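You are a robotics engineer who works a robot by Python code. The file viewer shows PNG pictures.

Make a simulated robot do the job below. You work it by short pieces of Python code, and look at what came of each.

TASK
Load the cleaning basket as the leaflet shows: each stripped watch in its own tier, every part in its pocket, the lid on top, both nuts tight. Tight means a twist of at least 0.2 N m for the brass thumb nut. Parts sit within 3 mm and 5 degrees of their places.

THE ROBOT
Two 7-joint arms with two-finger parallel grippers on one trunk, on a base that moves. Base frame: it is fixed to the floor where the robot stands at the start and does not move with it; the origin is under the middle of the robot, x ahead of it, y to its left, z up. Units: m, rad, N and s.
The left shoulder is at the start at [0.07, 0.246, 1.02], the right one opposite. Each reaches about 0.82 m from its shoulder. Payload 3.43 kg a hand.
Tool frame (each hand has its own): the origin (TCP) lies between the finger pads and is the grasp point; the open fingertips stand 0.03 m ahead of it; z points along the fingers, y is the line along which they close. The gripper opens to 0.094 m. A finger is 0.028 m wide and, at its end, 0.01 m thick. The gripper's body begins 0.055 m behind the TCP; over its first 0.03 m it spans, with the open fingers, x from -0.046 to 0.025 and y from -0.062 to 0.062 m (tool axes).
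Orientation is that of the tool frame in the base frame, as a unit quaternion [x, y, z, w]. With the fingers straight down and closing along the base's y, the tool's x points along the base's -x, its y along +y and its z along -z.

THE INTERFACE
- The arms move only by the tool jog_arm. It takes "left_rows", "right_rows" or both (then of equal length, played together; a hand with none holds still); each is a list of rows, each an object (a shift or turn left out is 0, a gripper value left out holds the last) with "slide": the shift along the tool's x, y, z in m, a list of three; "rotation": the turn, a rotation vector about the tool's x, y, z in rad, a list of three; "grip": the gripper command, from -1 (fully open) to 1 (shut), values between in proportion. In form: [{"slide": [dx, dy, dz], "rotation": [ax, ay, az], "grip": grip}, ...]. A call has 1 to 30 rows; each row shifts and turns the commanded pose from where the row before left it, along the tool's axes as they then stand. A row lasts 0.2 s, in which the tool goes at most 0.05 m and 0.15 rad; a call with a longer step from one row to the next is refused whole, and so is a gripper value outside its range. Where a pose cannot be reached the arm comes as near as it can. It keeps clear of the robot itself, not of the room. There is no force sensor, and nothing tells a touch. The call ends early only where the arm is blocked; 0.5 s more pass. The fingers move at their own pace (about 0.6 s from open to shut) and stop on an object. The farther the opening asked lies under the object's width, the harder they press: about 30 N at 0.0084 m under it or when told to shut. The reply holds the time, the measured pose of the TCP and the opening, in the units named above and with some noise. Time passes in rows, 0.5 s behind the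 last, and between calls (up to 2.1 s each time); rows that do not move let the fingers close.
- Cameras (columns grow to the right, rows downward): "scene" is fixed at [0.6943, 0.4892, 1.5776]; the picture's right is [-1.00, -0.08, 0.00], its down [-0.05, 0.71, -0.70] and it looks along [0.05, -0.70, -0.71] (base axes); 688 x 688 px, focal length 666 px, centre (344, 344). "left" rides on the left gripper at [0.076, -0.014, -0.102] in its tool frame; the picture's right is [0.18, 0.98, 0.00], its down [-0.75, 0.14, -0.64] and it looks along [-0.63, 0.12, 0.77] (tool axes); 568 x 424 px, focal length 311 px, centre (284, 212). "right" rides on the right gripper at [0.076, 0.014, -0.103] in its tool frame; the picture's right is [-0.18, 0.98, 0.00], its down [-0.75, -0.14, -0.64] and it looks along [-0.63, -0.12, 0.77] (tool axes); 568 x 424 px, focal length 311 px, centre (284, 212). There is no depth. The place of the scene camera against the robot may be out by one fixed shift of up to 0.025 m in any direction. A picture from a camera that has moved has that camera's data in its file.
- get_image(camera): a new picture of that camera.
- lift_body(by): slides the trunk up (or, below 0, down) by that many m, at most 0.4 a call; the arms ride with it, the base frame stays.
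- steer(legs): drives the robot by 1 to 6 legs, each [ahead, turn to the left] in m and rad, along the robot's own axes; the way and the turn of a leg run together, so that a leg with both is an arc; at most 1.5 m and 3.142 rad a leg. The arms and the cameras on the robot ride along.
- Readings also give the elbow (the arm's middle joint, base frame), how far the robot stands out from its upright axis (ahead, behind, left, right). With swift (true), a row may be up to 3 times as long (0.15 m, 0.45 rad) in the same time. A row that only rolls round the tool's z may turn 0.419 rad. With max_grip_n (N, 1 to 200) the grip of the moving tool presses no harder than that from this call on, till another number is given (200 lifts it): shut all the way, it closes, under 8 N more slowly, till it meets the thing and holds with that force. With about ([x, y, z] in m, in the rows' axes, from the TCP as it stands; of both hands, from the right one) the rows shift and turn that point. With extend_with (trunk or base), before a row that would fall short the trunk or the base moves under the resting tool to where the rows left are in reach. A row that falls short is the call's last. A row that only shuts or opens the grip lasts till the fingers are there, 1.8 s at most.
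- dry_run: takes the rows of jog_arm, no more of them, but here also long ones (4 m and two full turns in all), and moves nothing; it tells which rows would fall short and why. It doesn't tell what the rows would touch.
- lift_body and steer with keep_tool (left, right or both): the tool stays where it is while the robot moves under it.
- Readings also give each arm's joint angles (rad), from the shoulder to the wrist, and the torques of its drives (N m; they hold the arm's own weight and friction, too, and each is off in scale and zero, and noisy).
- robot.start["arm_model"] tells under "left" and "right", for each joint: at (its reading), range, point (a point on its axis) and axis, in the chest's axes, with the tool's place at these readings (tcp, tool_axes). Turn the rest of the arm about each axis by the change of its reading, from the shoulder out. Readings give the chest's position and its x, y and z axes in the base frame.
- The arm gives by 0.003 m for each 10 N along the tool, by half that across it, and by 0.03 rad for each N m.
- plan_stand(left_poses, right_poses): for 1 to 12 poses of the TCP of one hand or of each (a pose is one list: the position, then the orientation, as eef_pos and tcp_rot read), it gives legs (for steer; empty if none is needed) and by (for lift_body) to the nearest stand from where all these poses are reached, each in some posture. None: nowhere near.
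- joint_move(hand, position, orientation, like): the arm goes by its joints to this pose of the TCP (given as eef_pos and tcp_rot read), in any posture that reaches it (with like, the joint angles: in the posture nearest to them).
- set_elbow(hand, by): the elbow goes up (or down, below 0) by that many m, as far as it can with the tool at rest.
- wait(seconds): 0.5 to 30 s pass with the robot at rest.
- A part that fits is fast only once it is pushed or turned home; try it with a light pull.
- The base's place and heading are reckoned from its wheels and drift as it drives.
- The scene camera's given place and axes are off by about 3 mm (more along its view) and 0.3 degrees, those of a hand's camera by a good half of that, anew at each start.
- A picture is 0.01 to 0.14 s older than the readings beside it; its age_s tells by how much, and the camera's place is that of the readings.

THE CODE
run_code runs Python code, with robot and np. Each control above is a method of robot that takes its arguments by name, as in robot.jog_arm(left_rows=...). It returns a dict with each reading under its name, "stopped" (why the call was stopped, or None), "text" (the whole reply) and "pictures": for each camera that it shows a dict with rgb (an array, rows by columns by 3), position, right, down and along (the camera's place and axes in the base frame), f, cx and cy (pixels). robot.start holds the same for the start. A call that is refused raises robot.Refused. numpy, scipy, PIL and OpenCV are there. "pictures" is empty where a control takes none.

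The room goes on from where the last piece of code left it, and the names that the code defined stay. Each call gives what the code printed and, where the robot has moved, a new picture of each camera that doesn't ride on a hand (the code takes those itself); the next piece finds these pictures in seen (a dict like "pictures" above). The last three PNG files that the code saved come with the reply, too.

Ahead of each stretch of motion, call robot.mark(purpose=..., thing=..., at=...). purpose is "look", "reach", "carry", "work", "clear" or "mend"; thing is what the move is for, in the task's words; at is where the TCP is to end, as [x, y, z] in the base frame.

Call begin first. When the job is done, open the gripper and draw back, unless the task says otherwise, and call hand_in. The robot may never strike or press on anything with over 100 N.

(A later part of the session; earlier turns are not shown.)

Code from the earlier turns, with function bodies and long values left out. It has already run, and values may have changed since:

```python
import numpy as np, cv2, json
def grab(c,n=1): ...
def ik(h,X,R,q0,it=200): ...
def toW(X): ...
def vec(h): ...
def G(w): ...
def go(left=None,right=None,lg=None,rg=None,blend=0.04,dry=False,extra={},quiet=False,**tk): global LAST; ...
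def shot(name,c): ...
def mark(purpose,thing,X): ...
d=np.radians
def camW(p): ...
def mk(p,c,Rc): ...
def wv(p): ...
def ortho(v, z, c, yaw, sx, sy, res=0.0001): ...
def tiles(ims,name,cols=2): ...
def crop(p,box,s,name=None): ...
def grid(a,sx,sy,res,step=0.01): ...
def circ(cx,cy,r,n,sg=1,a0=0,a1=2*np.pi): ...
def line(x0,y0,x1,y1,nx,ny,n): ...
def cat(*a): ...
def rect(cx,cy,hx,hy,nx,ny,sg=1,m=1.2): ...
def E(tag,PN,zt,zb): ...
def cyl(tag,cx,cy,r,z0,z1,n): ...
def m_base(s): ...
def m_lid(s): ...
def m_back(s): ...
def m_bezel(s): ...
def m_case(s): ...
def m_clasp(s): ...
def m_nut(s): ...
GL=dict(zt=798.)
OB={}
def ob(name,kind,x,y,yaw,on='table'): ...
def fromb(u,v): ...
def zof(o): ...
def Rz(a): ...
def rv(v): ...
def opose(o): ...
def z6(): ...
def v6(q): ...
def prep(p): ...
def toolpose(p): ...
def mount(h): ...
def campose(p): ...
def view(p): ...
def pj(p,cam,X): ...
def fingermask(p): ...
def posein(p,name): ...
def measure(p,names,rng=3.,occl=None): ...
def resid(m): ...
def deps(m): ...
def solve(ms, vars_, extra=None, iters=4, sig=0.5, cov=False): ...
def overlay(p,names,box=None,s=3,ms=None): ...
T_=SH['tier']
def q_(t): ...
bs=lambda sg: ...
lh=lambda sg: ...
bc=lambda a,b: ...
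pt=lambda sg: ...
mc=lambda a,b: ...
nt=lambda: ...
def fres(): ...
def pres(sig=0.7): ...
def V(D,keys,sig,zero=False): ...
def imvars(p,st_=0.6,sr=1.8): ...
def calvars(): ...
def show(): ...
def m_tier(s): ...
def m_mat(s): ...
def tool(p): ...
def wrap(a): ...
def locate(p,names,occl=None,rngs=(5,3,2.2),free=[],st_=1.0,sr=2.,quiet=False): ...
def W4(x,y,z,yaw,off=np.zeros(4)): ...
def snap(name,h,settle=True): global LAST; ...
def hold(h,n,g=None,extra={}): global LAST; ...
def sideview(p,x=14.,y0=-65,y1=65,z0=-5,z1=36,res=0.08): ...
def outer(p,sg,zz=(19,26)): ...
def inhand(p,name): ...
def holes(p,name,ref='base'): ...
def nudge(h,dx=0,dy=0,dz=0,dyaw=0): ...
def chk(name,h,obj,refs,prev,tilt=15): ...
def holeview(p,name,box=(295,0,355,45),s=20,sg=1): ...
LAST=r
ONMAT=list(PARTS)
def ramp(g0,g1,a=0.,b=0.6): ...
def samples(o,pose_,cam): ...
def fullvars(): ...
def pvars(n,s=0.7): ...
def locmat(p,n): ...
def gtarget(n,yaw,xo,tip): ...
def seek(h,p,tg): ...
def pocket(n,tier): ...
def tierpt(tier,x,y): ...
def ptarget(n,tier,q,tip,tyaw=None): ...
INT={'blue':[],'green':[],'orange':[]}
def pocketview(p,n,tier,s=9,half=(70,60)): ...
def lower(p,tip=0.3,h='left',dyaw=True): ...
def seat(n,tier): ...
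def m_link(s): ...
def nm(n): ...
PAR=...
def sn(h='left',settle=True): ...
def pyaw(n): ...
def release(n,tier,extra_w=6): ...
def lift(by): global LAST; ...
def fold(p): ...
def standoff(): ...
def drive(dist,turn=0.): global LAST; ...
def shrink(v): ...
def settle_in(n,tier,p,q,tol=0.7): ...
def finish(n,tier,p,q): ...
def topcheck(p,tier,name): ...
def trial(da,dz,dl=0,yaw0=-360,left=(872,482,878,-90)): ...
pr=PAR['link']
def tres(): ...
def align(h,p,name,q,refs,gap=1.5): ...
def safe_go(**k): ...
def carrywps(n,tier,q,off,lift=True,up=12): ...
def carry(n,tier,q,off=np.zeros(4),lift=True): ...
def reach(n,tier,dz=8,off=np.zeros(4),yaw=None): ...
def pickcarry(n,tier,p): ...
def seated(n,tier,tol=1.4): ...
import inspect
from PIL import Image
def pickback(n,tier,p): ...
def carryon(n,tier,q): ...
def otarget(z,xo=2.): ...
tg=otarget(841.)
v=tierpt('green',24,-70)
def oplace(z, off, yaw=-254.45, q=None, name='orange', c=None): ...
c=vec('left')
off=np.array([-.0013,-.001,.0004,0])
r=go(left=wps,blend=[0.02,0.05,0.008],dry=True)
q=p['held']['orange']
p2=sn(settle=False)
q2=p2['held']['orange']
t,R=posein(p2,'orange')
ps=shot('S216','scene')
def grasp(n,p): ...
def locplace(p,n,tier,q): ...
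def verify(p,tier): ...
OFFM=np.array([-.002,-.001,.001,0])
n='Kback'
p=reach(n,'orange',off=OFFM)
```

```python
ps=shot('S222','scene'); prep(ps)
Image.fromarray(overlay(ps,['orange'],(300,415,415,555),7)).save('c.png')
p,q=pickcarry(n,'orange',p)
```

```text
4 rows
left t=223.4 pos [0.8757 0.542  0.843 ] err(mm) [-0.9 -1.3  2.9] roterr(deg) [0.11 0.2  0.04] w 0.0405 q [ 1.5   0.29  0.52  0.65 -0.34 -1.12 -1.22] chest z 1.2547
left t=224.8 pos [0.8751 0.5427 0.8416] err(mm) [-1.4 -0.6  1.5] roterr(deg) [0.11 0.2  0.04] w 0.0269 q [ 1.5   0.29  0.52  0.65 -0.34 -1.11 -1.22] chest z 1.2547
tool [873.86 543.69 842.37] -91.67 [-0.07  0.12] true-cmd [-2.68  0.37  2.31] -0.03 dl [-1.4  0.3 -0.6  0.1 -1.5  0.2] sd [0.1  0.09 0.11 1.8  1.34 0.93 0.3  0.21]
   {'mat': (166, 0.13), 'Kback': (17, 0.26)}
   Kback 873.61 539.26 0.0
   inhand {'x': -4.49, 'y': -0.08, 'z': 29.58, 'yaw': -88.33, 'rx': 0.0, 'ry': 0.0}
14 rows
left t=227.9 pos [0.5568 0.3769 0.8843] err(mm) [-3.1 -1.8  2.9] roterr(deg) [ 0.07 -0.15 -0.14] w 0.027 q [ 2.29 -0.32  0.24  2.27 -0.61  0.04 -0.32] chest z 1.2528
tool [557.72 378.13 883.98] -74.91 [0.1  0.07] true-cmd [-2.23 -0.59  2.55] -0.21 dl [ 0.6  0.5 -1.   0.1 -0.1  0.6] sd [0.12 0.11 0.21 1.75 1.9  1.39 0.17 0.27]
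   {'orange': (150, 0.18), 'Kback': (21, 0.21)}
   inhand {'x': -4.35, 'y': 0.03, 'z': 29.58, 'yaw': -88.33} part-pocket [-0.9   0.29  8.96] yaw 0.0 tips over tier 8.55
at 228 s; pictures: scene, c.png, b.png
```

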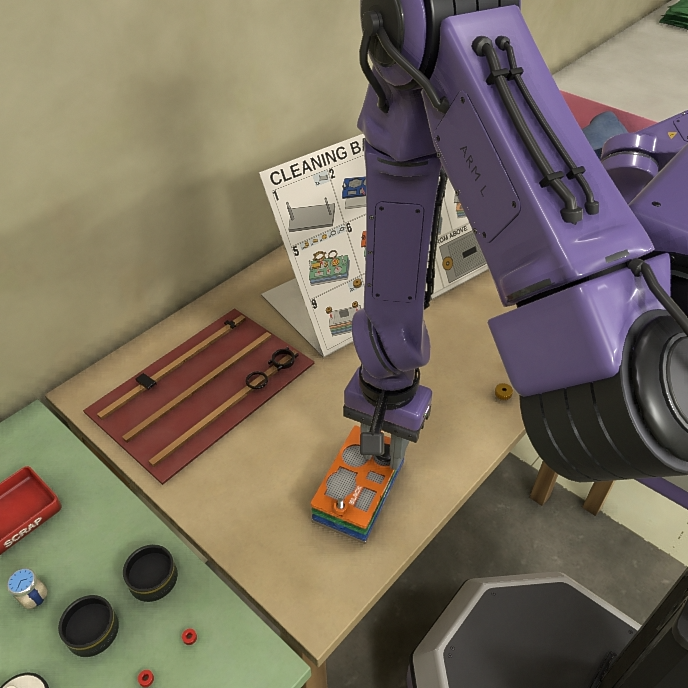

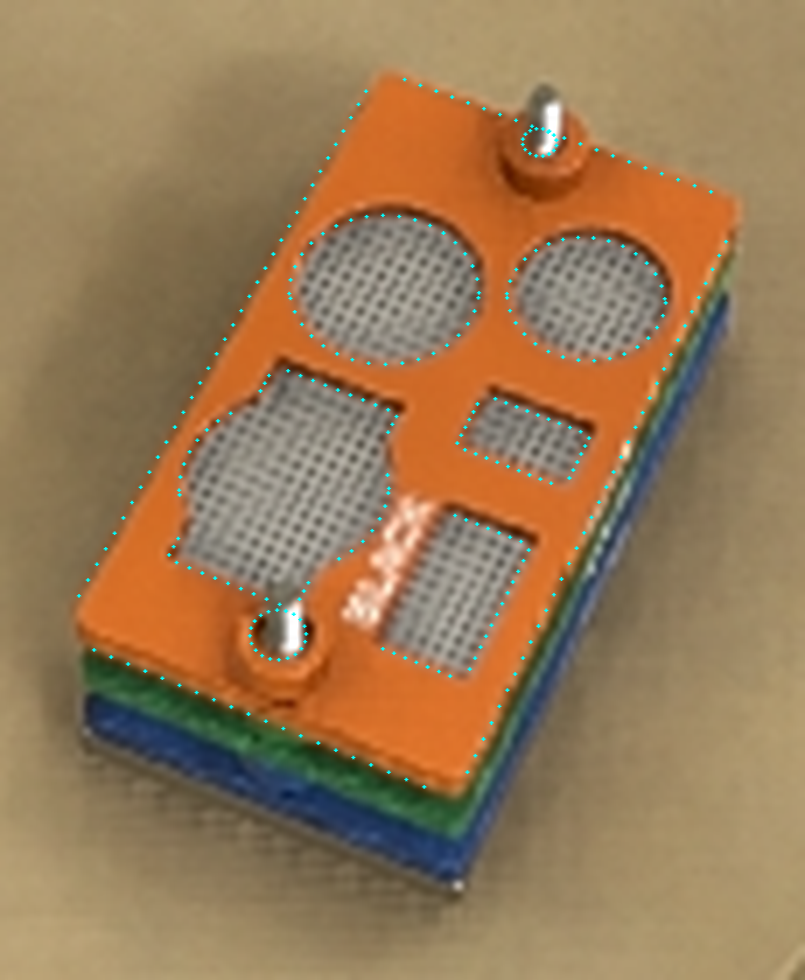

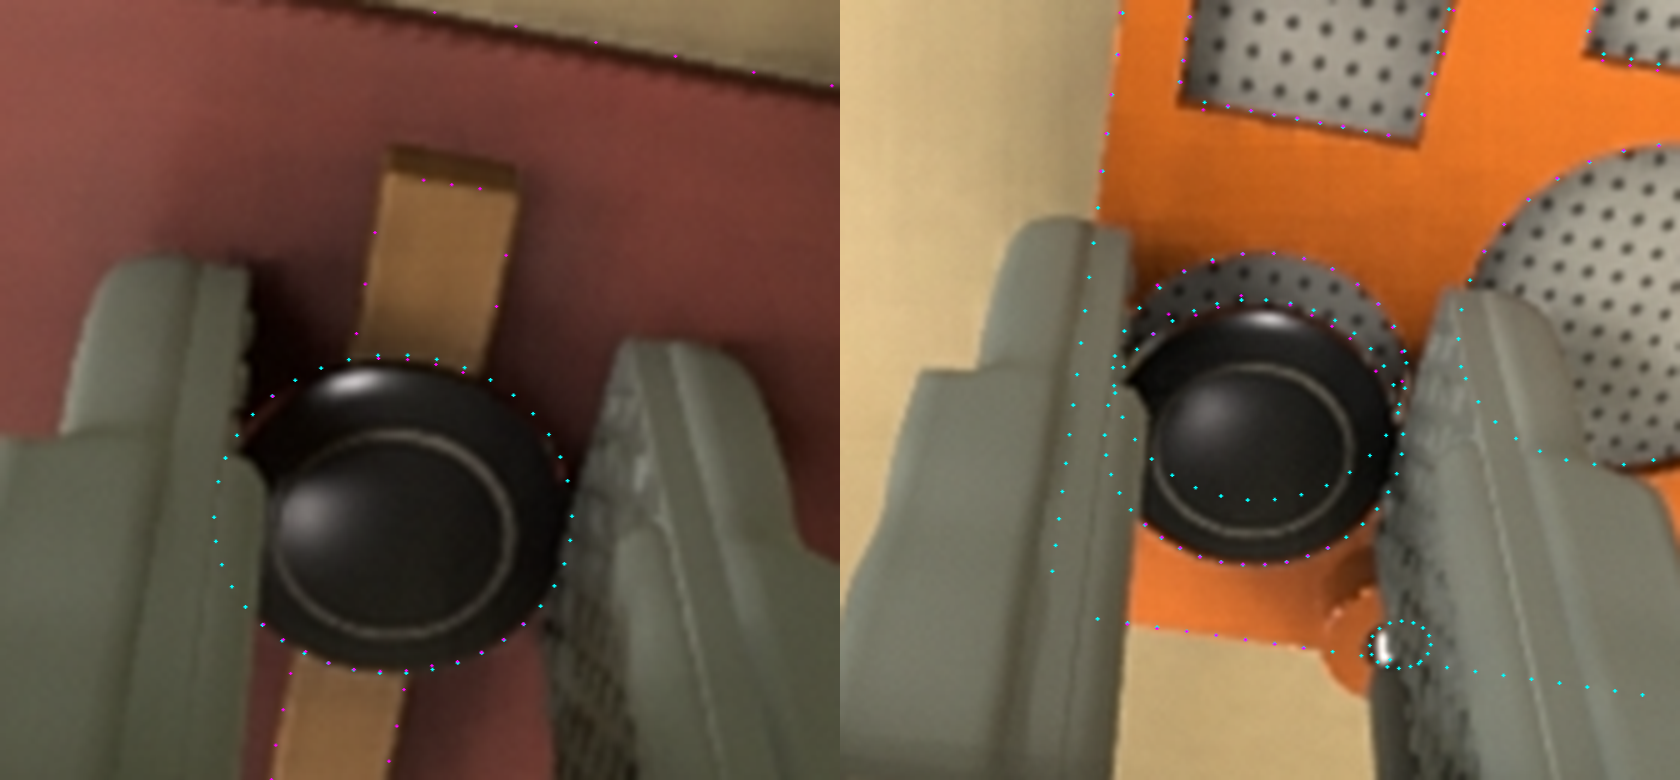

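```python
OB[n]['bright']=True
q=locplace(p,n,'orange',q)
p,q,ok=finish(n,'orange',p,q); print(ok)
```

```text
tool [557.72 378.13 883.98] -74.91 [0.1  0.07] true-cmd [-2.23 -0.59  2.55] -0.21 dl [ 0.6  0.5 -1.   0.1 -0.1  0.6] sd [0.12 0.11 0.21 1.75 1.9  1.39 0.15 0.25]
   {'orange': (150, 0.18), 'Kback': (23, 0.26)}
   inhand {'x': -4.33, 'y': 0.02, 'z': 29.58, 'yaw': -88.33} part-pocket [-0.91  0.3   8.96] yaw 0.0 tips over tier 8.55
4 rows
left t=231.4 pos [0.5579 0.3769 0.8762] err(mm) [-2.6 -1.6  1.5] roterr(deg) [ 0.07 -0.15 -0.3 ] w 0.027 q [ 2.2  -0.14  0.28  2.24  1.21  0.18 -2.33] chest z 1.2543
tool [558.53 378.35 876.82] -74.92 [0.19 0.02] true-cmd [-1.92 -0.2   2.13] -0.22 dl [ 0.1  0.9  0.3  0.2 -0.2 -0. ] sd [0.11 0.09 0.19 1.72 1.89 1.38 0.15 0.26]
   {'orange': (142, 0.17), 'Kback': (23, 0.47)}
   inhand {'x': -4.39, 'y': 0.01, 'z': 29.58, 'yaw': -88.33} part-pocket [-0.06  0.44  1.8 ] yaw 0.0 tips over tier 1.38
left t=232.9 pos [0.5581 0.3767 0.8759] err(mm) [-2.4 -1.8  1.2] roterr(deg) [ 0.07 -0.15 -0.3 ] w 0.0341 q [ 2.2  -0.14  0.28  2.24  1.22  0.18 -2.33] chest z 1.2543
tool [558.74 377.96 876.61] -74.93 [0.19 0.04] true-cmd [-1.72 -0.59  1.93] -0.23 dl [ 0.1  0.8  0.2  0.3 -0.2 -0.2] sd [0.11 0.09 0.19 1.7  1.9  1.4  1.   1.  ]
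   {'orange': (136, 0.17)}
   Kback in tier frame [0. 0.] 0.0
True
at 233 s; pictures: scene, a.png
```

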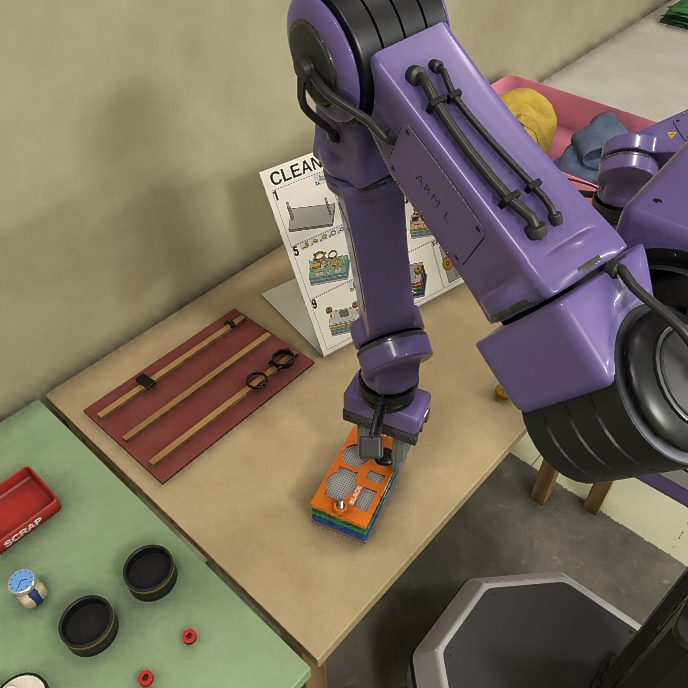

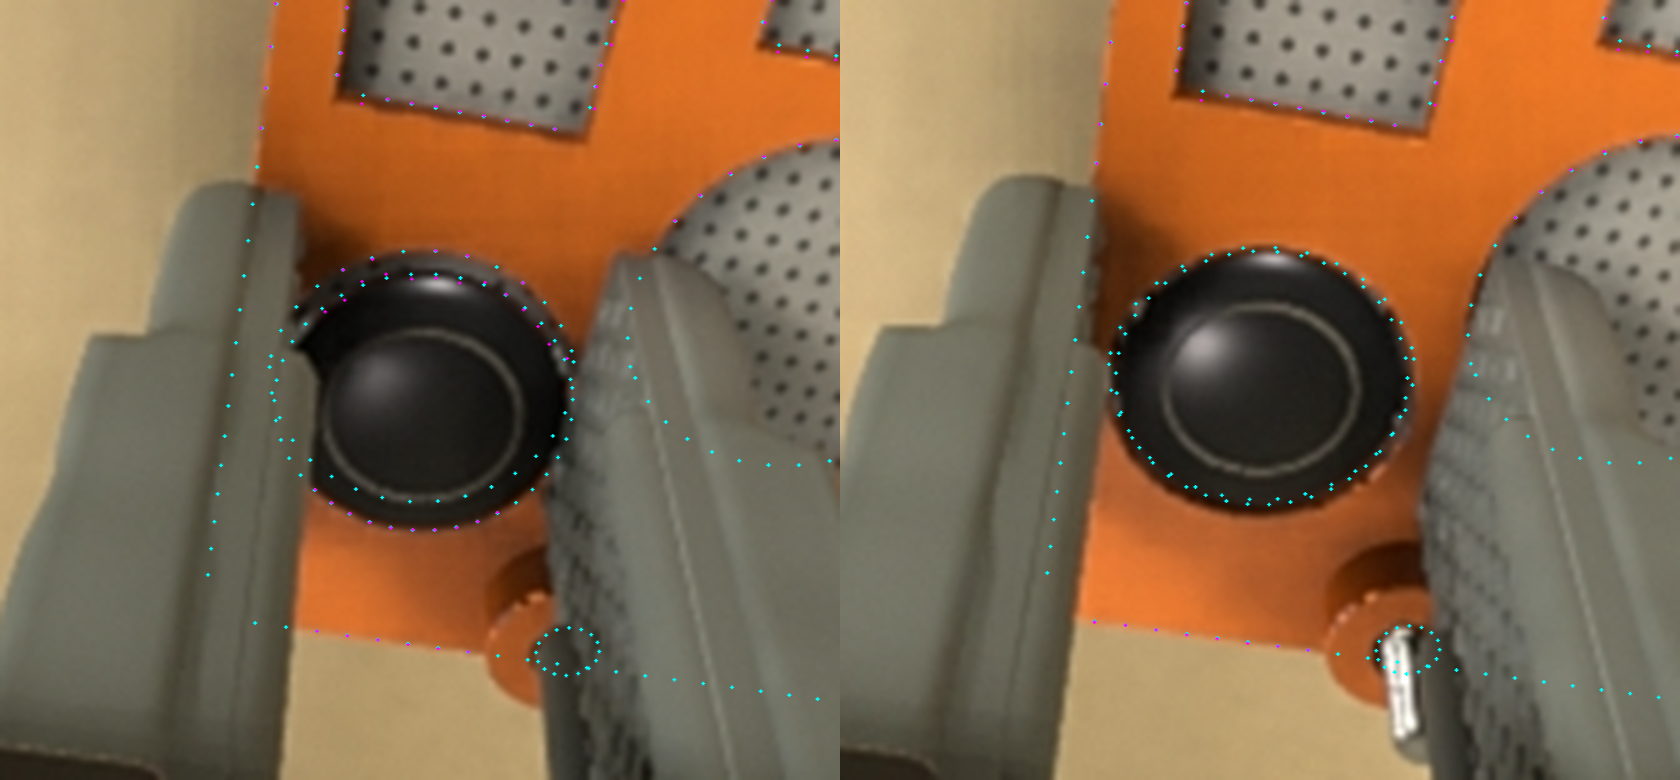

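```python
def verify(p,tier):
    p['skip']={tier:[OB[k]['kind'] for k in INT[tier]]+['hb','hs']}
    fr=sum([pvars(n,1.) for n in INT[tier]],[])
    locate(p,[tier],occl=[tier,'base']+INT[tier],rngs=(9,6,3),st_=2.,quiet=True)
    locate(p,[tier]+INT[tier],occl=['base']+INT[tier],free=fr,st_=p.get('st',1.5),rngs=(4,3,2.2))
    for n in INT[tier]:
        X,yw=pocket(n,tier); e=Rz(-d(yw))@(np.r_[OB[n]['x'],OB[n]['y'],X[2]]-X); print('  ',n,'in tier frame',e[:2].round(2),round(wrap(OB[n]['yaw']-yw),1))
verify(p,'orange')
Image.fromarray(crop(p,(225,85,345,205),8).__array__() if not isinstance(crop(p,(225,85,345,205),8),np.ndarray) else crop(p,(225,85,345,205),8)).save('a.png')
print([ (j['range']) for j in robot.start['arm_model']['left']['joints']] if 'joints' in robot.start['arm_model']['left'] else robot.start['arm_model']['left'])
n='Kbezel'; tier='orange'; off=OFFM
pr=PAR[OB[n]['kind']]; tg=gtarget(n,pyaw(n),pr['xo'],pr['tip']+8); c=vec('left'); v=tierpt(tier,-22,-62)
r=go(left=[[c[0],c[1],.893],W4(v[0],v[1],897,-76,off),W4(tg[0],tg[1],876,tg[3],off),W4(*tg,off)],blend=[0.008,0.05,0.05],vend=0.12,dry=True)
print({k:v for k,v in r.items() if k not in('pictures',)})
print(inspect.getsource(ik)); print(toW(LAST['left_elbow']))
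```

```text
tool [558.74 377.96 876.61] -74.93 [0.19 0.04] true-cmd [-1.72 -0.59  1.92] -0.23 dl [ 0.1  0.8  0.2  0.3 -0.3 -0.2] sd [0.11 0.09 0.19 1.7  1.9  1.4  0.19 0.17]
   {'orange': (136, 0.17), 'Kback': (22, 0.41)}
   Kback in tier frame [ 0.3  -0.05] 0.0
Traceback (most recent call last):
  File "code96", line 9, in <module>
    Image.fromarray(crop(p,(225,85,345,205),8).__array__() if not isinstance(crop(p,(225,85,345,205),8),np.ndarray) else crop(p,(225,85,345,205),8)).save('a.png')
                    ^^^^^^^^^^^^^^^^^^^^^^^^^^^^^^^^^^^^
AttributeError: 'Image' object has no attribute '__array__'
at 233 s; pictures: none, as the robot has not moved
```

```python
crop(p,(225,85,345,205),8,'a.png')
am=robot.start['arm_model']['left']; print({k:(v if k!='joints' else None) for k,v in am.items()} if isinstance(am,dict) else am)
n='Kbezel'; tier='orange'; off=OFFM
pr=PAR[OB[n]['kind']]; tg=gtarget(n,pyaw(n),pr['xo'],pr['tip']+8); c=vec('left'); v=tierpt(tier,-22,-62)
r=go(left=[[c[0],c[1],.893],W4(v[0],v[1],897,-76,off),W4(tg[0],tg[1],876,tg[3],off),W4(*tg,off)],blend=[0.008,0.05,0.05],vend=0.12,dry=True)
print({k:v for k,v in r.items() if k not in('pictures',)})
print(toW(LAST['left_elbow']))
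```

```text
{'at': [2.6515, 0.03927, 0.11903, 1.22941, 0.43354, -1.71618, 0.62448], 'range': [[-1.15192, 2.96706], [-0.40143, 2.56563], [-2.56563, 2.56563], [0.03491, 2.51327], [-2.86234, 2.86234], [-2.86234, 2.86234], [-3.00197, 3.00197]], 'point': [[0.0699, 0.1771, 0.0001], [0.0699, 0.2463, 0.0001], [0.1107, 0.2497, 0.0767], [0.2321, 0.2542, 0.2416], [0.3419, 0.2459, 0.2558], [0.5659, 0.2235, 0.2237], [0.566, 0.2235, 0.1687]], 'axis': [[0.0, -1.0, 0.0], [-0.8824, 0.0, 0.4706], [-0.4702, -0.0393, -0.8817], [0.0864, 0.9922, -0.0903], [-0.9851, 0.0986, 0.1411], [-0.5064, -0.7025, 0.5001], [-0.0003, 0.0002, 1.0]], 'slides': [False, False, False, False, False, False, False], 'tcp': [0.566, 0.2234, 0.0337], 'tool_axes': [[-1.0, 0.0, -0.0003], [0.0, 1.0, -0.0002], [0.0003, -0.0002, -1.0]]}
12 rows: every row is in reach
{'stopped': None, 'text': 'every row is in reach', 'every row is in reach': ''}
[0.5565 0.4318 1.3989]
at 233 s; pictures: scene, a.png
```

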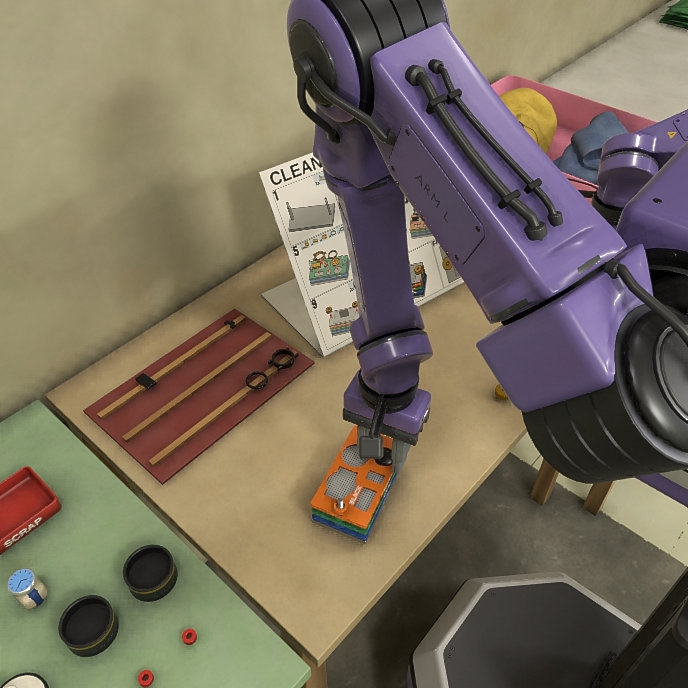

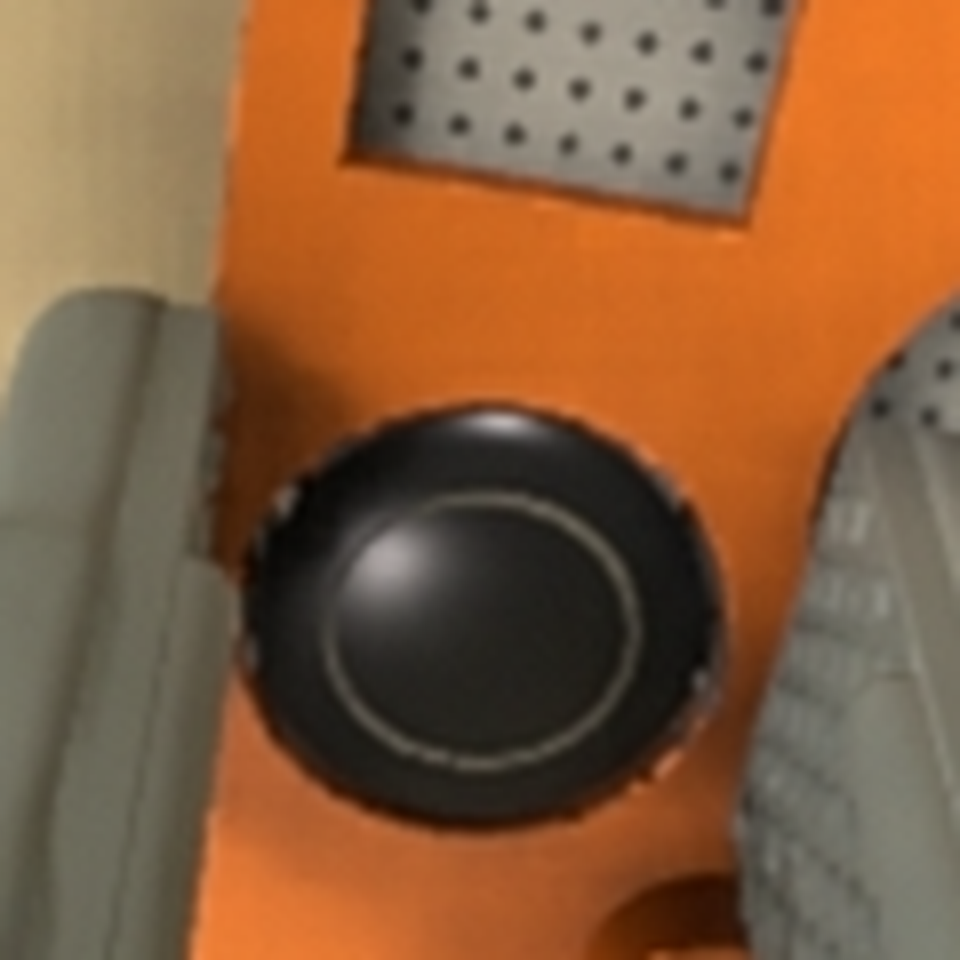

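```python
n='Kbezel'
p=reach(n,'orange',off=np.array([-.0025,-.0007,.002,0]))
print(toW(LAST['left_elbow']))
Image.fromarray(overlay(p,['mat']+ONMAT,None,2,p['ms'])).save('a.png')
```

```text
12 rows
left t=237.2 pos [0.8086 0.3686 0.8528] err(mm) [-0.7 -1.2  2.8] roterr(deg) [ 0.    0.   -0.22] w 0.045 q [ 1.79 -0.05  0.27  1.18 -0.21 -0.77 -0.96] chest z 1.2542
tool [807.81 368.77 853.23] -91.58 [-0.03 -0.07] true-cmd [-1.53 -0.97  3.24] -0.14 dl [-1.3  0.3 -0.  -0.5 -0.   0.9] sd [0.07 0.24 0.18 1.46 1.21 0.96 0.12 0.2 ]
   {'mat': (136, 0.17), 'Kcase': (75, 0.43), 'Kbezel': (76, 0.27), 'Klink': (43, 0.25)}
   Kbezel 806.8 369.21 0.0
[0.596  0.4529 1.2896]
at 238 s; pictures: scene, a.png
```

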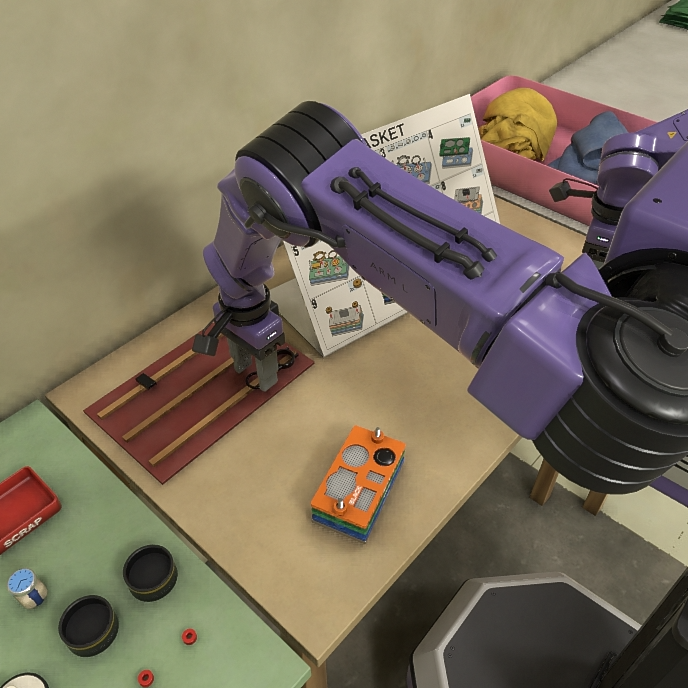

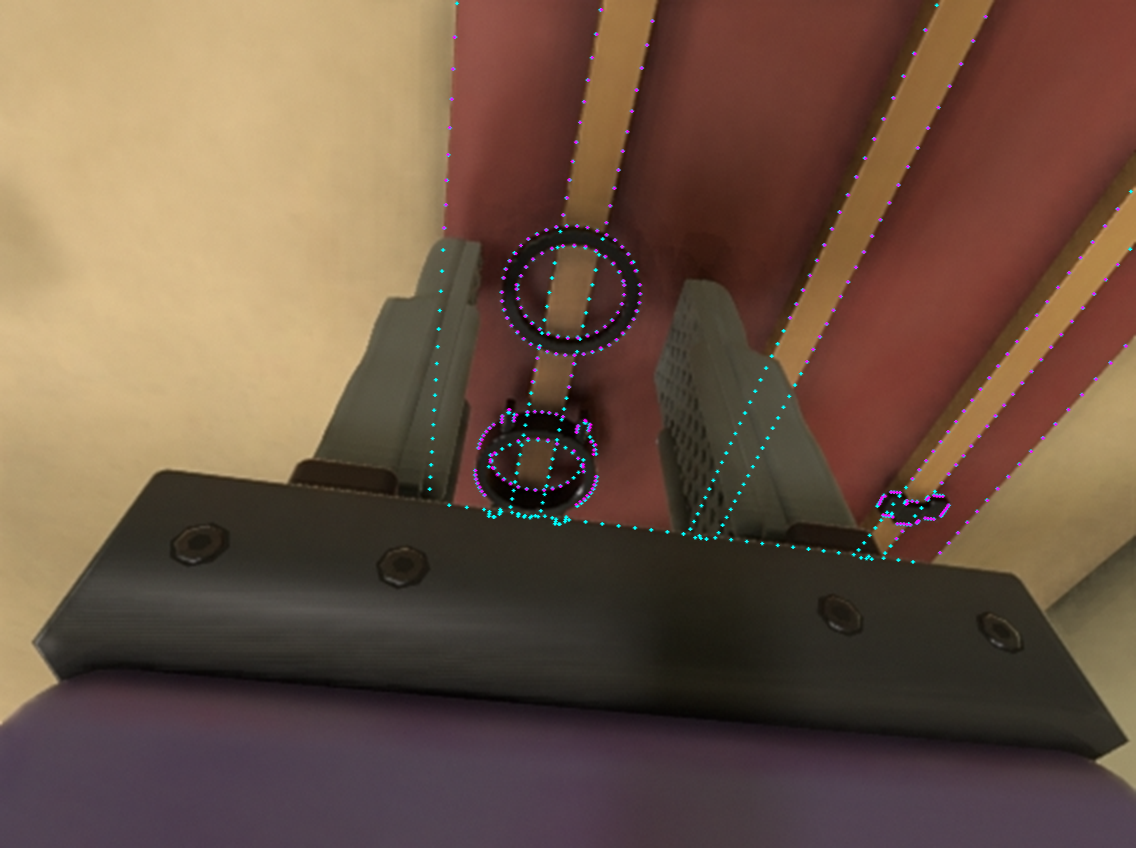

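```python
OFFB=np.array([-.002,-.0005,.0018,0])
p,q=pickcarry(n,'orange',p)
```

```text
4 rows
left t=238.8 pos [0.8084 0.3687 0.8445] err(mm) [ 0.  -1.4  3.8] roterr(deg) [ 0.    0.   -0.36] w 0.045 q [ 1.77 -0.05  0.26  1.16 -0.22 -0.76 -0.96] chest z 1.2542
left t=240.0 pos [0.8088 0.3685 0.8441] err(mm) [ 0.4 -1.6  3.4] roterr(deg) [0.   0.   0.21] w 0.0333 q [ 1.77 -0.05  0.26  1.16 -0.22 -0.76 -0.96] chest z 1.2542
tool [807.59 368.62 844.03] -91.06 [0.   0.01] true-cmd [-0.74 -1.55  3.29] 0.24 dl [-1.4 -0.4 -0.4  0.   0.2  0.7] sd [0.07 0.25 0.17 1.5  1.24 1.07 0.17 0.21]
   {'mat': (135, 0.16), 'Kcase': (41, 0.48), 'Kbezel': (61, 0.35), 'Klink': (45, 0.31)}
   Kbezel 807.6 368.87 0.0
   inhand {'x': 0.24, 'y': 0.01, 'z': 31.25, 'yaw': -88.94, 'rx': 0.0, 'ry': 0.0}
11 rows
left t=242.7 pos [0.5918 0.3953 0.8811] err(mm) [-0.7 -1.5  1.3] roterr(deg) [-0.18  0.18  0.12] w 0.033 q [ 2.23 -0.2   0.18  2.17 -0.26 -0.06 -0.75] chest z 1.2542
tool [592.68 395.78 881.13] -74.74 [-0.17 -0.21] true-cmd [ 0.2  -1.04  1.3 ] -0.04 dl [ 1.   1.  -0.3 -0.6 -0.5 -1.2] sd [0.1  0.12 0.18 1.82 1.88 1.29 0.1  0.12]
   {'orange': (135, 0.19), 'Kbezel': (57, 0.33)}
   inhand {'x': 0.44, 'y': -0.06, 'z': 31.25, 'yaw': -88.94} part-pocket [ 2.   -0.48  4.45] yaw 0.0 tips over tier 5.7
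at 243 s; pictures: scene, b.png
```

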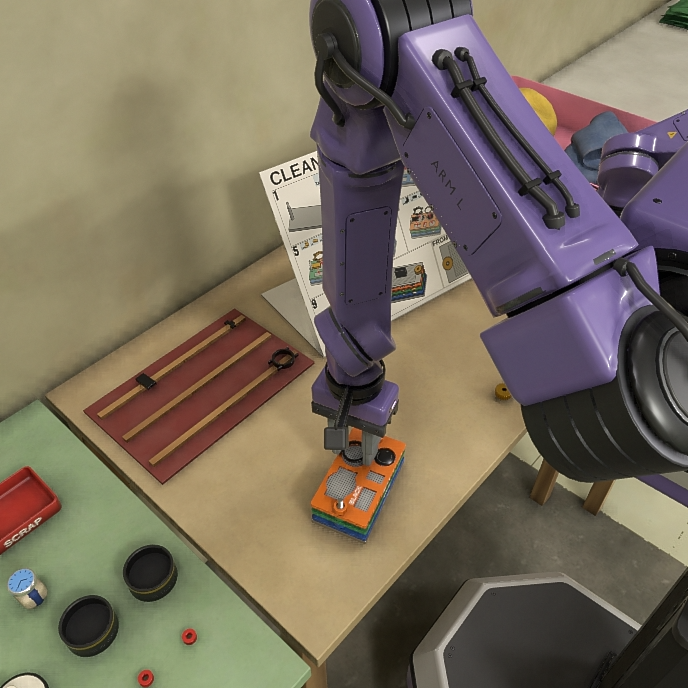

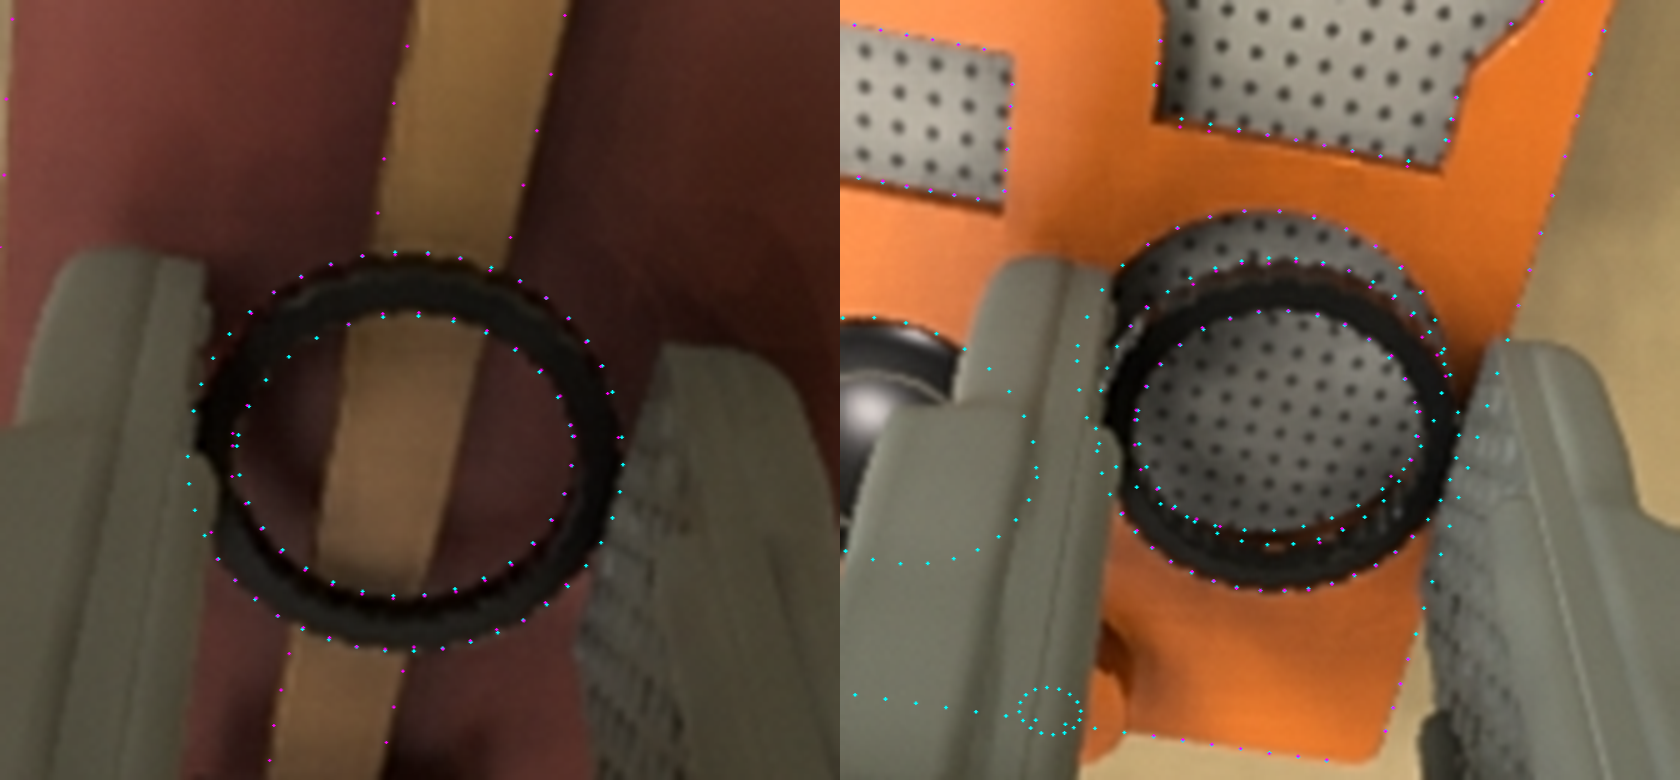

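```python
p,q,ok=finish(n,'orange',p,q); print(ok)
```

```text
3 rows
left t=244.2 pos [0.5908 0.3942 0.8779] err(mm) [-0.1 -2.8  1.5] roterr(deg) [-0.18  0.18  0.02] w 0.033 q [ 2.22 -0.21  0.18  2.17 -0.26 -0.04 -0.75] chest z 1.2542
tool [591.22 395.49 877.54] -74.74 [-0.11 -0.17] true-cmd [ 0.3  -1.6   1.15] -0.04 dl [ 0.4  1.1 -0.7 -0.4 -0.5 -1.1] sd [0.09 0.12 0.18 1.81 1.87 1.34 0.1  0.12]
   {'orange': (133, 0.19), 'Kbezel': (60, 0.29)}
   inhand {'x': 0.43, 'y': 0.05, 'z': 31.25, 'yaw': -88.94} part-pocket [ 0.69 -0.73  0.86] yaw 0.0 tips over tier 2.1
2 rows
left t=245.1 pos [0.5909 0.3942 0.878 ] err(mm) [ 0.3 -3.3  1.6] roterr(deg) [-0.18  0.18  0.02] w 0.033 q [ 2.22 -0.21  0.18  2.17 -0.26 -0.04 -0.75] chest z 1.2542
tool [591.2  395.51 877.67] -74.72 [-0.12 -0.17] true-cmd [ 0.65 -1.98  1.28] -0.02 dl [ 0.4  1.2 -0.6 -0.3 -0.3 -0.8] sd [0.09 0.12 0.18 1.8  1.87 1.33 0.1  0.12]
   {'orange': (135, 0.19), 'Kbezel': (60, 0.26)}
   inhand {'x': 0.43, 'y': 0.05, 'z': 31.25, 'yaw': -88.94} part-pocket [ 0.66 -0.71  0.98] yaw 0.0 tips over tier 2.23
2 rows
left t=246.4 pos [0.5895 0.3961 0.8782] err(mm) [-0.7 -1.8  1.8] roterr(deg) [-0.18  0.18  0.02] w 0.033 q [ 2.22 -0.21  0.18  2.17 -0.26 -0.04 -0.75] chest z 1.2542
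tool [589.88 397.04 877.87] -74.71 [-0.13 -0.15] true-cmd [-0.3  -0.83  1.48] -0.01 dl [ 0.2 -0.1 -0.4 -0.7 -0.4 -1. ] sd [0.09 0.13 0.18 1.81 1.88 1.4  0.1  0.13]
   {'orange': (126, 0.17), 'Kbezel': (59, 0.46)}
   inhand {'x': 0.51, 'y': 0.05, 'z': 31.25, 'yaw': -88.94} part-pocket [-0.69  0.91  1.18] yaw 0.0 tips over tier 2.43
2 rows
left t=247.7 pos [0.5902 0.3961 0.879 ] err(mm) [-0.3 -1.3  2.6] roterr(deg) [-0.18  0.18  0.02] w 0.033 q [ 2.22 -0.21  0.18  2.17 -0.26 -0.04 -0.75] chest z 1.2542
tool [590.08 396.8  878.59] -74.73 [-0.09 -0.2 ] true-cmd [-0.48 -0.58  2.21] -0.03 dl [ 0.1  0.3 -1.3 -0.3 -0.2 -0.6] sd [0.09 0.13 0.18 1.81 1.87 1.35 0.1  0.13]
   {'orange': (129, 0.18), 'Kbezel': (56, 0.41)}
   inhand {'x': 0.41, 'y': 0.08, 'z': 31.25, 'yaw': -88.94} part-pocket [-0.41  0.55  1.91] yaw 0.0 tips over tier 3.16
left t=249.4 pos [0.5895 0.3949 0.8784] err(mm) [-1.1 -2.5  2. ] roterr(deg) [-0.18  0.18  0.12] w 0.0401 q [ 2.22 -0.21  0.18  2.17 -0.26 -0.04 -0.75] chest z 1.2542
tool [590.31 396.45 878.29] -74.67 [-0.09 -0.2 ] true-cmd [-0.25 -0.92  1.91] 0.03 dl [ 0.7  0.8 -1.3 -0.5 -0.4 -0.6] sd [0.09 0.12 0.17 1.8  1.88 1.33 0.19 0.47 0.13 0.13]
   {'orange': (123, 0.21), 'Kback': (7, 0.09), 'Kbezel': (73, 0.74)}
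   Kback in tier frame [-0.04  0.86] 0.0
   Kbezel in tier frame [ 0.22 -0.16] 0.0
True
at 249 s; pictures: scene, a.png
```

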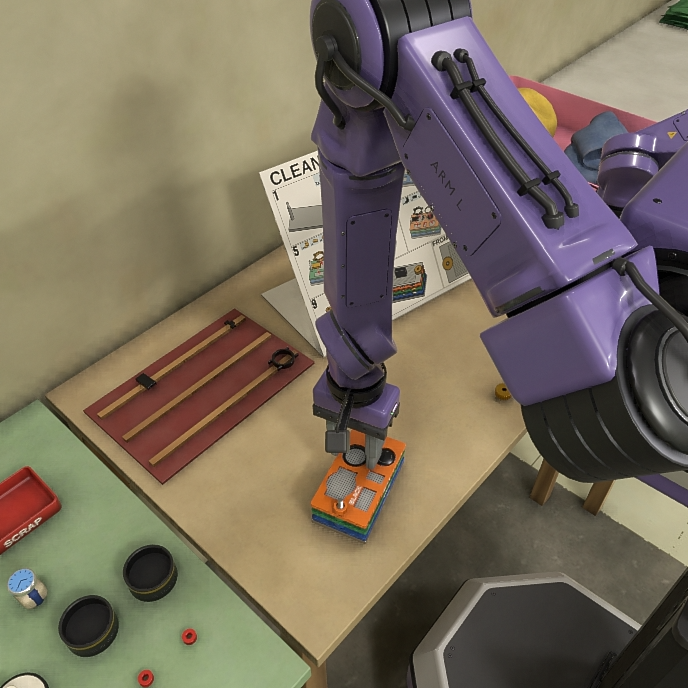

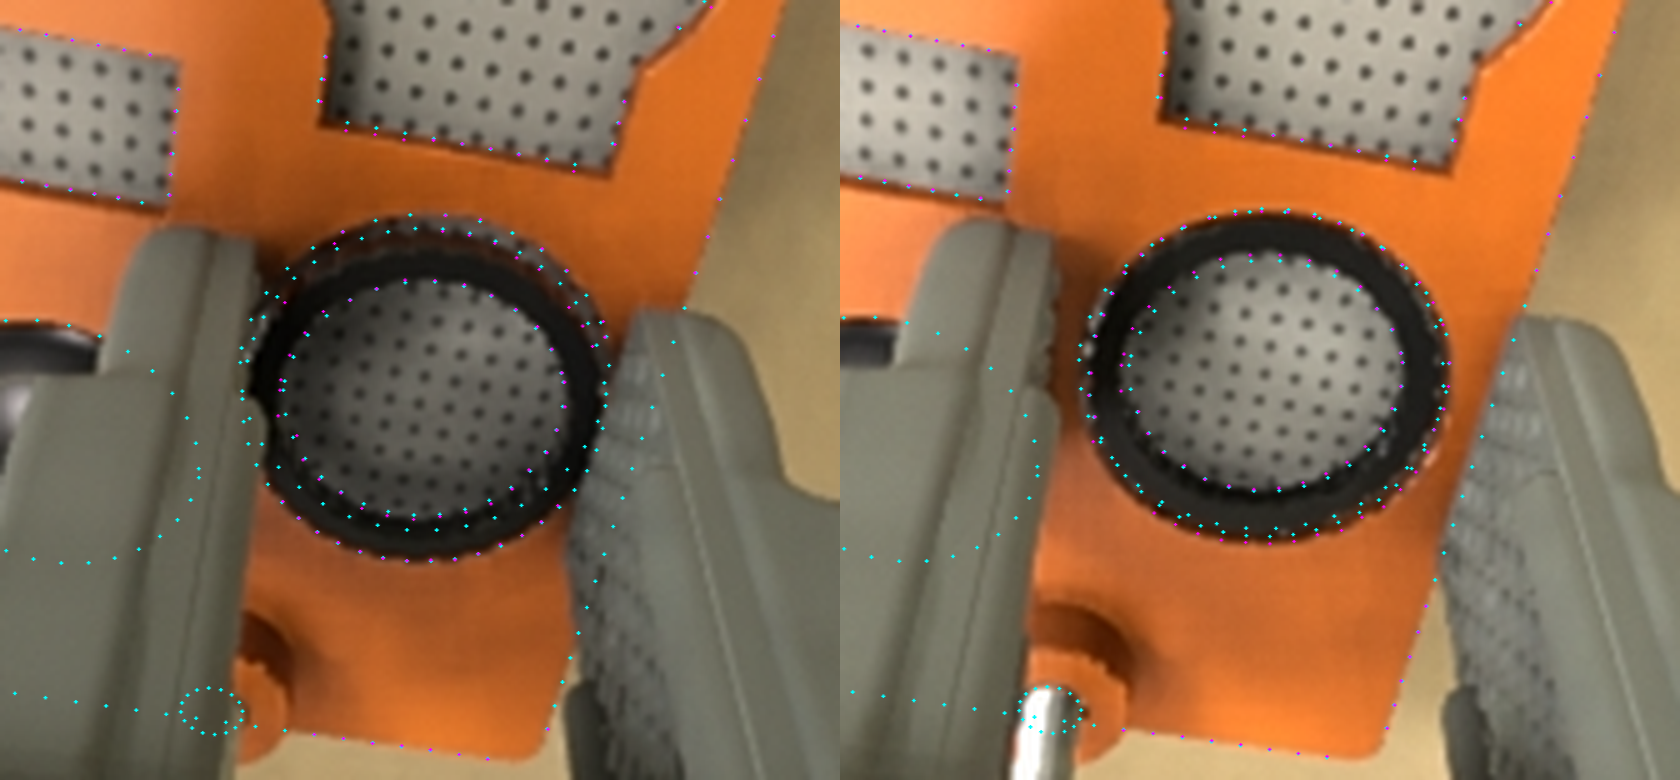

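```python
def reachfar(n,tier,dist,off):
    pr=PAR[OB[n]['kind']]; tg=gtarget(n,pyaw(n),pr['xo'],pr['tip']+8); mark('reach',nm(n),(tg[:3]-[0,0,8])/1000)
    c=vec('left'); t,R=opose(OB[tier]); lx=(R.T@(c[:3]*1000-t))[0]; v=tierpt(tier,np.clip(lx,-22,22),-62)
    zt=max(876,t[2]+T_['t']+30+18); yv=np.degrees(c[3])*.9+tg[3]*.1
    w0=LAST['left_width']; w1=(pr['w']+12)/1000
    safe_go(left=[[c[0],c[1],zt/1000],W4(v[0],v[1],zt+4,yv,off),W4(tg[0]-dist*950,tg[1],872,tg[3],off)],lg=(ramp(G(w0),G(w1),0.35,0.7) if abs(w1-w0)>0.003 else None),blend=[0.008,0.05])
    drive(dist)
    p=sn(settle=False); locate(p,['mat']+ONMAT,rngs=(8,5,3),st_=4,sr=4); fold(p)
    Image.fromarray(overlay(p,['mat']+ONMAT,None,2,p['ms'])).save('a.png')
    return p,tg
print(LAST['stands out'])
n='Klink'; PAR['link']['xo']=4.
p,tg=reachfar(n,'orange',0.085,np.array([-.0015,-.001,.002,0])); print(tg, toW(LAST['left_elbow']))
```

```text
[0.408, 0.272, 0.311, 0.606]
10 rows
left t=251.8 pos [0.8463 0.3118 0.8718] err(mm) [-3.4 -2.3  1.8] roterr(deg) [-0.11  0.31  0.32] w 0.0323 q [ 1.67 -0.17  0.31  0.84 -0.1  -1.03 -0.79] chest z 1.2542
drove [0.0881 0.0006 0.    ] 0.0001 None chest [0.3286 0.2302 1.2535]
left t=254.2 pos [0.9354 0.3117 0.8726] err(mm) [-2.4 -2.9  2.6] roterr(deg) [0.   0.   0.31] w 0.0323 q [ 1.67 -0.17  0.31  0.84 -0.11 -1.02 -0.79] chest z 1.2535
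right t=254.2 pos [ 0.5989 -0.1246  0.8802] err(mm) [-1.7 -2.7  0.2] roterr(deg) [ 0.05 -0.1   0.13] w 0.05 q [1.31 1.73 1.11 2.37 0.7  1.25 0.18] chest z 1.2535
tool [933.65 311.38 872.5 ] -86.25 [ 0.25 -0.11] true-cmd [-4.15 -3.31  2.5 ] 0.38 dl [-2.4 -0.2 -0.3 -0.5 -4.1  2.1] sd [0.15 0.26 0.28 2.8  2.4  1.36]
   {'mat': (111, 0.2), 'Kcase': (67, 0.48), 'Klink': (47, 0.54)}
stand {'x': np.float64(-1.94), 'y': np.float64(-0.66), 'rz': 1.76}
[928.9469 313.074  851.9841 -86.6362] [0.6833 0.4181 1.2551]
at 254 s; pictures: scene, a.png
```

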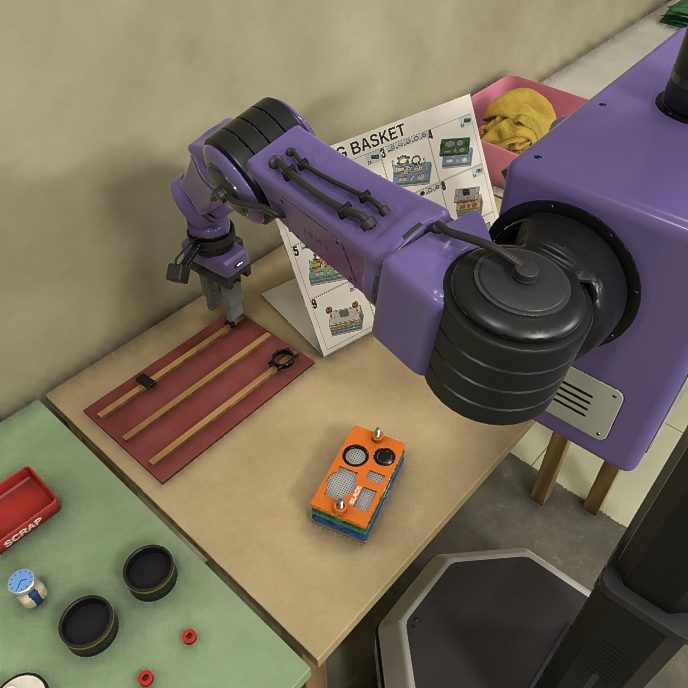

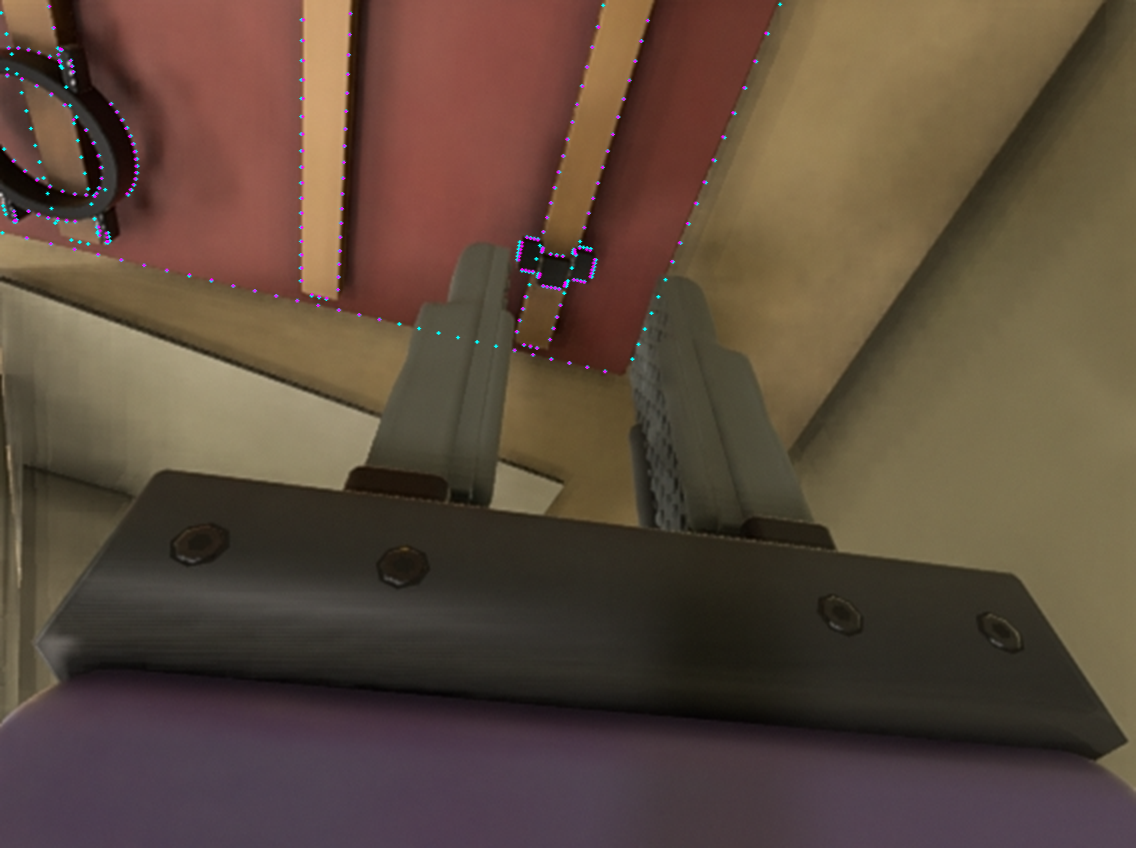

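```python
locmat(p,n)
pr=PAR['link']; tg=gtarget(n,pyaw(n),pr['xo'],pr['tip']+5)
safe_go(left=[seek('left',p,tg)],acc=0.15)
p=sn(); locmat(p,n)
Image.fromarray(overlay(p,['mat',n],(220,80,360,210),7,p['ms'])).save('a.png')
```

```text
tool [933.8  311.29 872.38] -86.28 [ 0.12 -0.09] true-cmd [-4.   -3.41  2.38] 0.35 dl [ 0.2 -0.1 -0.4 -0.1 -1.9 -0.5] sd [0.12 0.24 0.22 1.78 1.65 1.27 0.15 0.21 1.07]
   {'mat': (112, 0.2), 'Kcase': (69, 0.49), 'Klink': (48, 0.33)}
   Klink 929.59 308.98 93.1
4 rows
left t=255.5 pos [0.9329 0.3137 0.8479] err(mm) [-0.5 -2.7  1.3] roterr(deg) [-0.1   0.05  0.39] w 0.0323 q [ 1.61 -0.17  0.3   0.79 -0.12 -1.   -0.81] chest z 1.254
tool [930.61 313.44 848.14] -86.8 [ 0.02 -0.08] true-cmd [-2.76 -2.94  1.54] 0.43 dl [-0.1 -0.3 -0.   0.2 -1.9  0.2] sd [0.09 0.23 0.19 1.81 1.64 1.27 0.21 0.22 1.32]
   {'mat': (111, 0.28), 'Kcase': (41, 0.49), 'Klink': (43, 0.39)}
   Klink 929.42 308.97 93.3
at 256 s; pictures: scene, a.png
```

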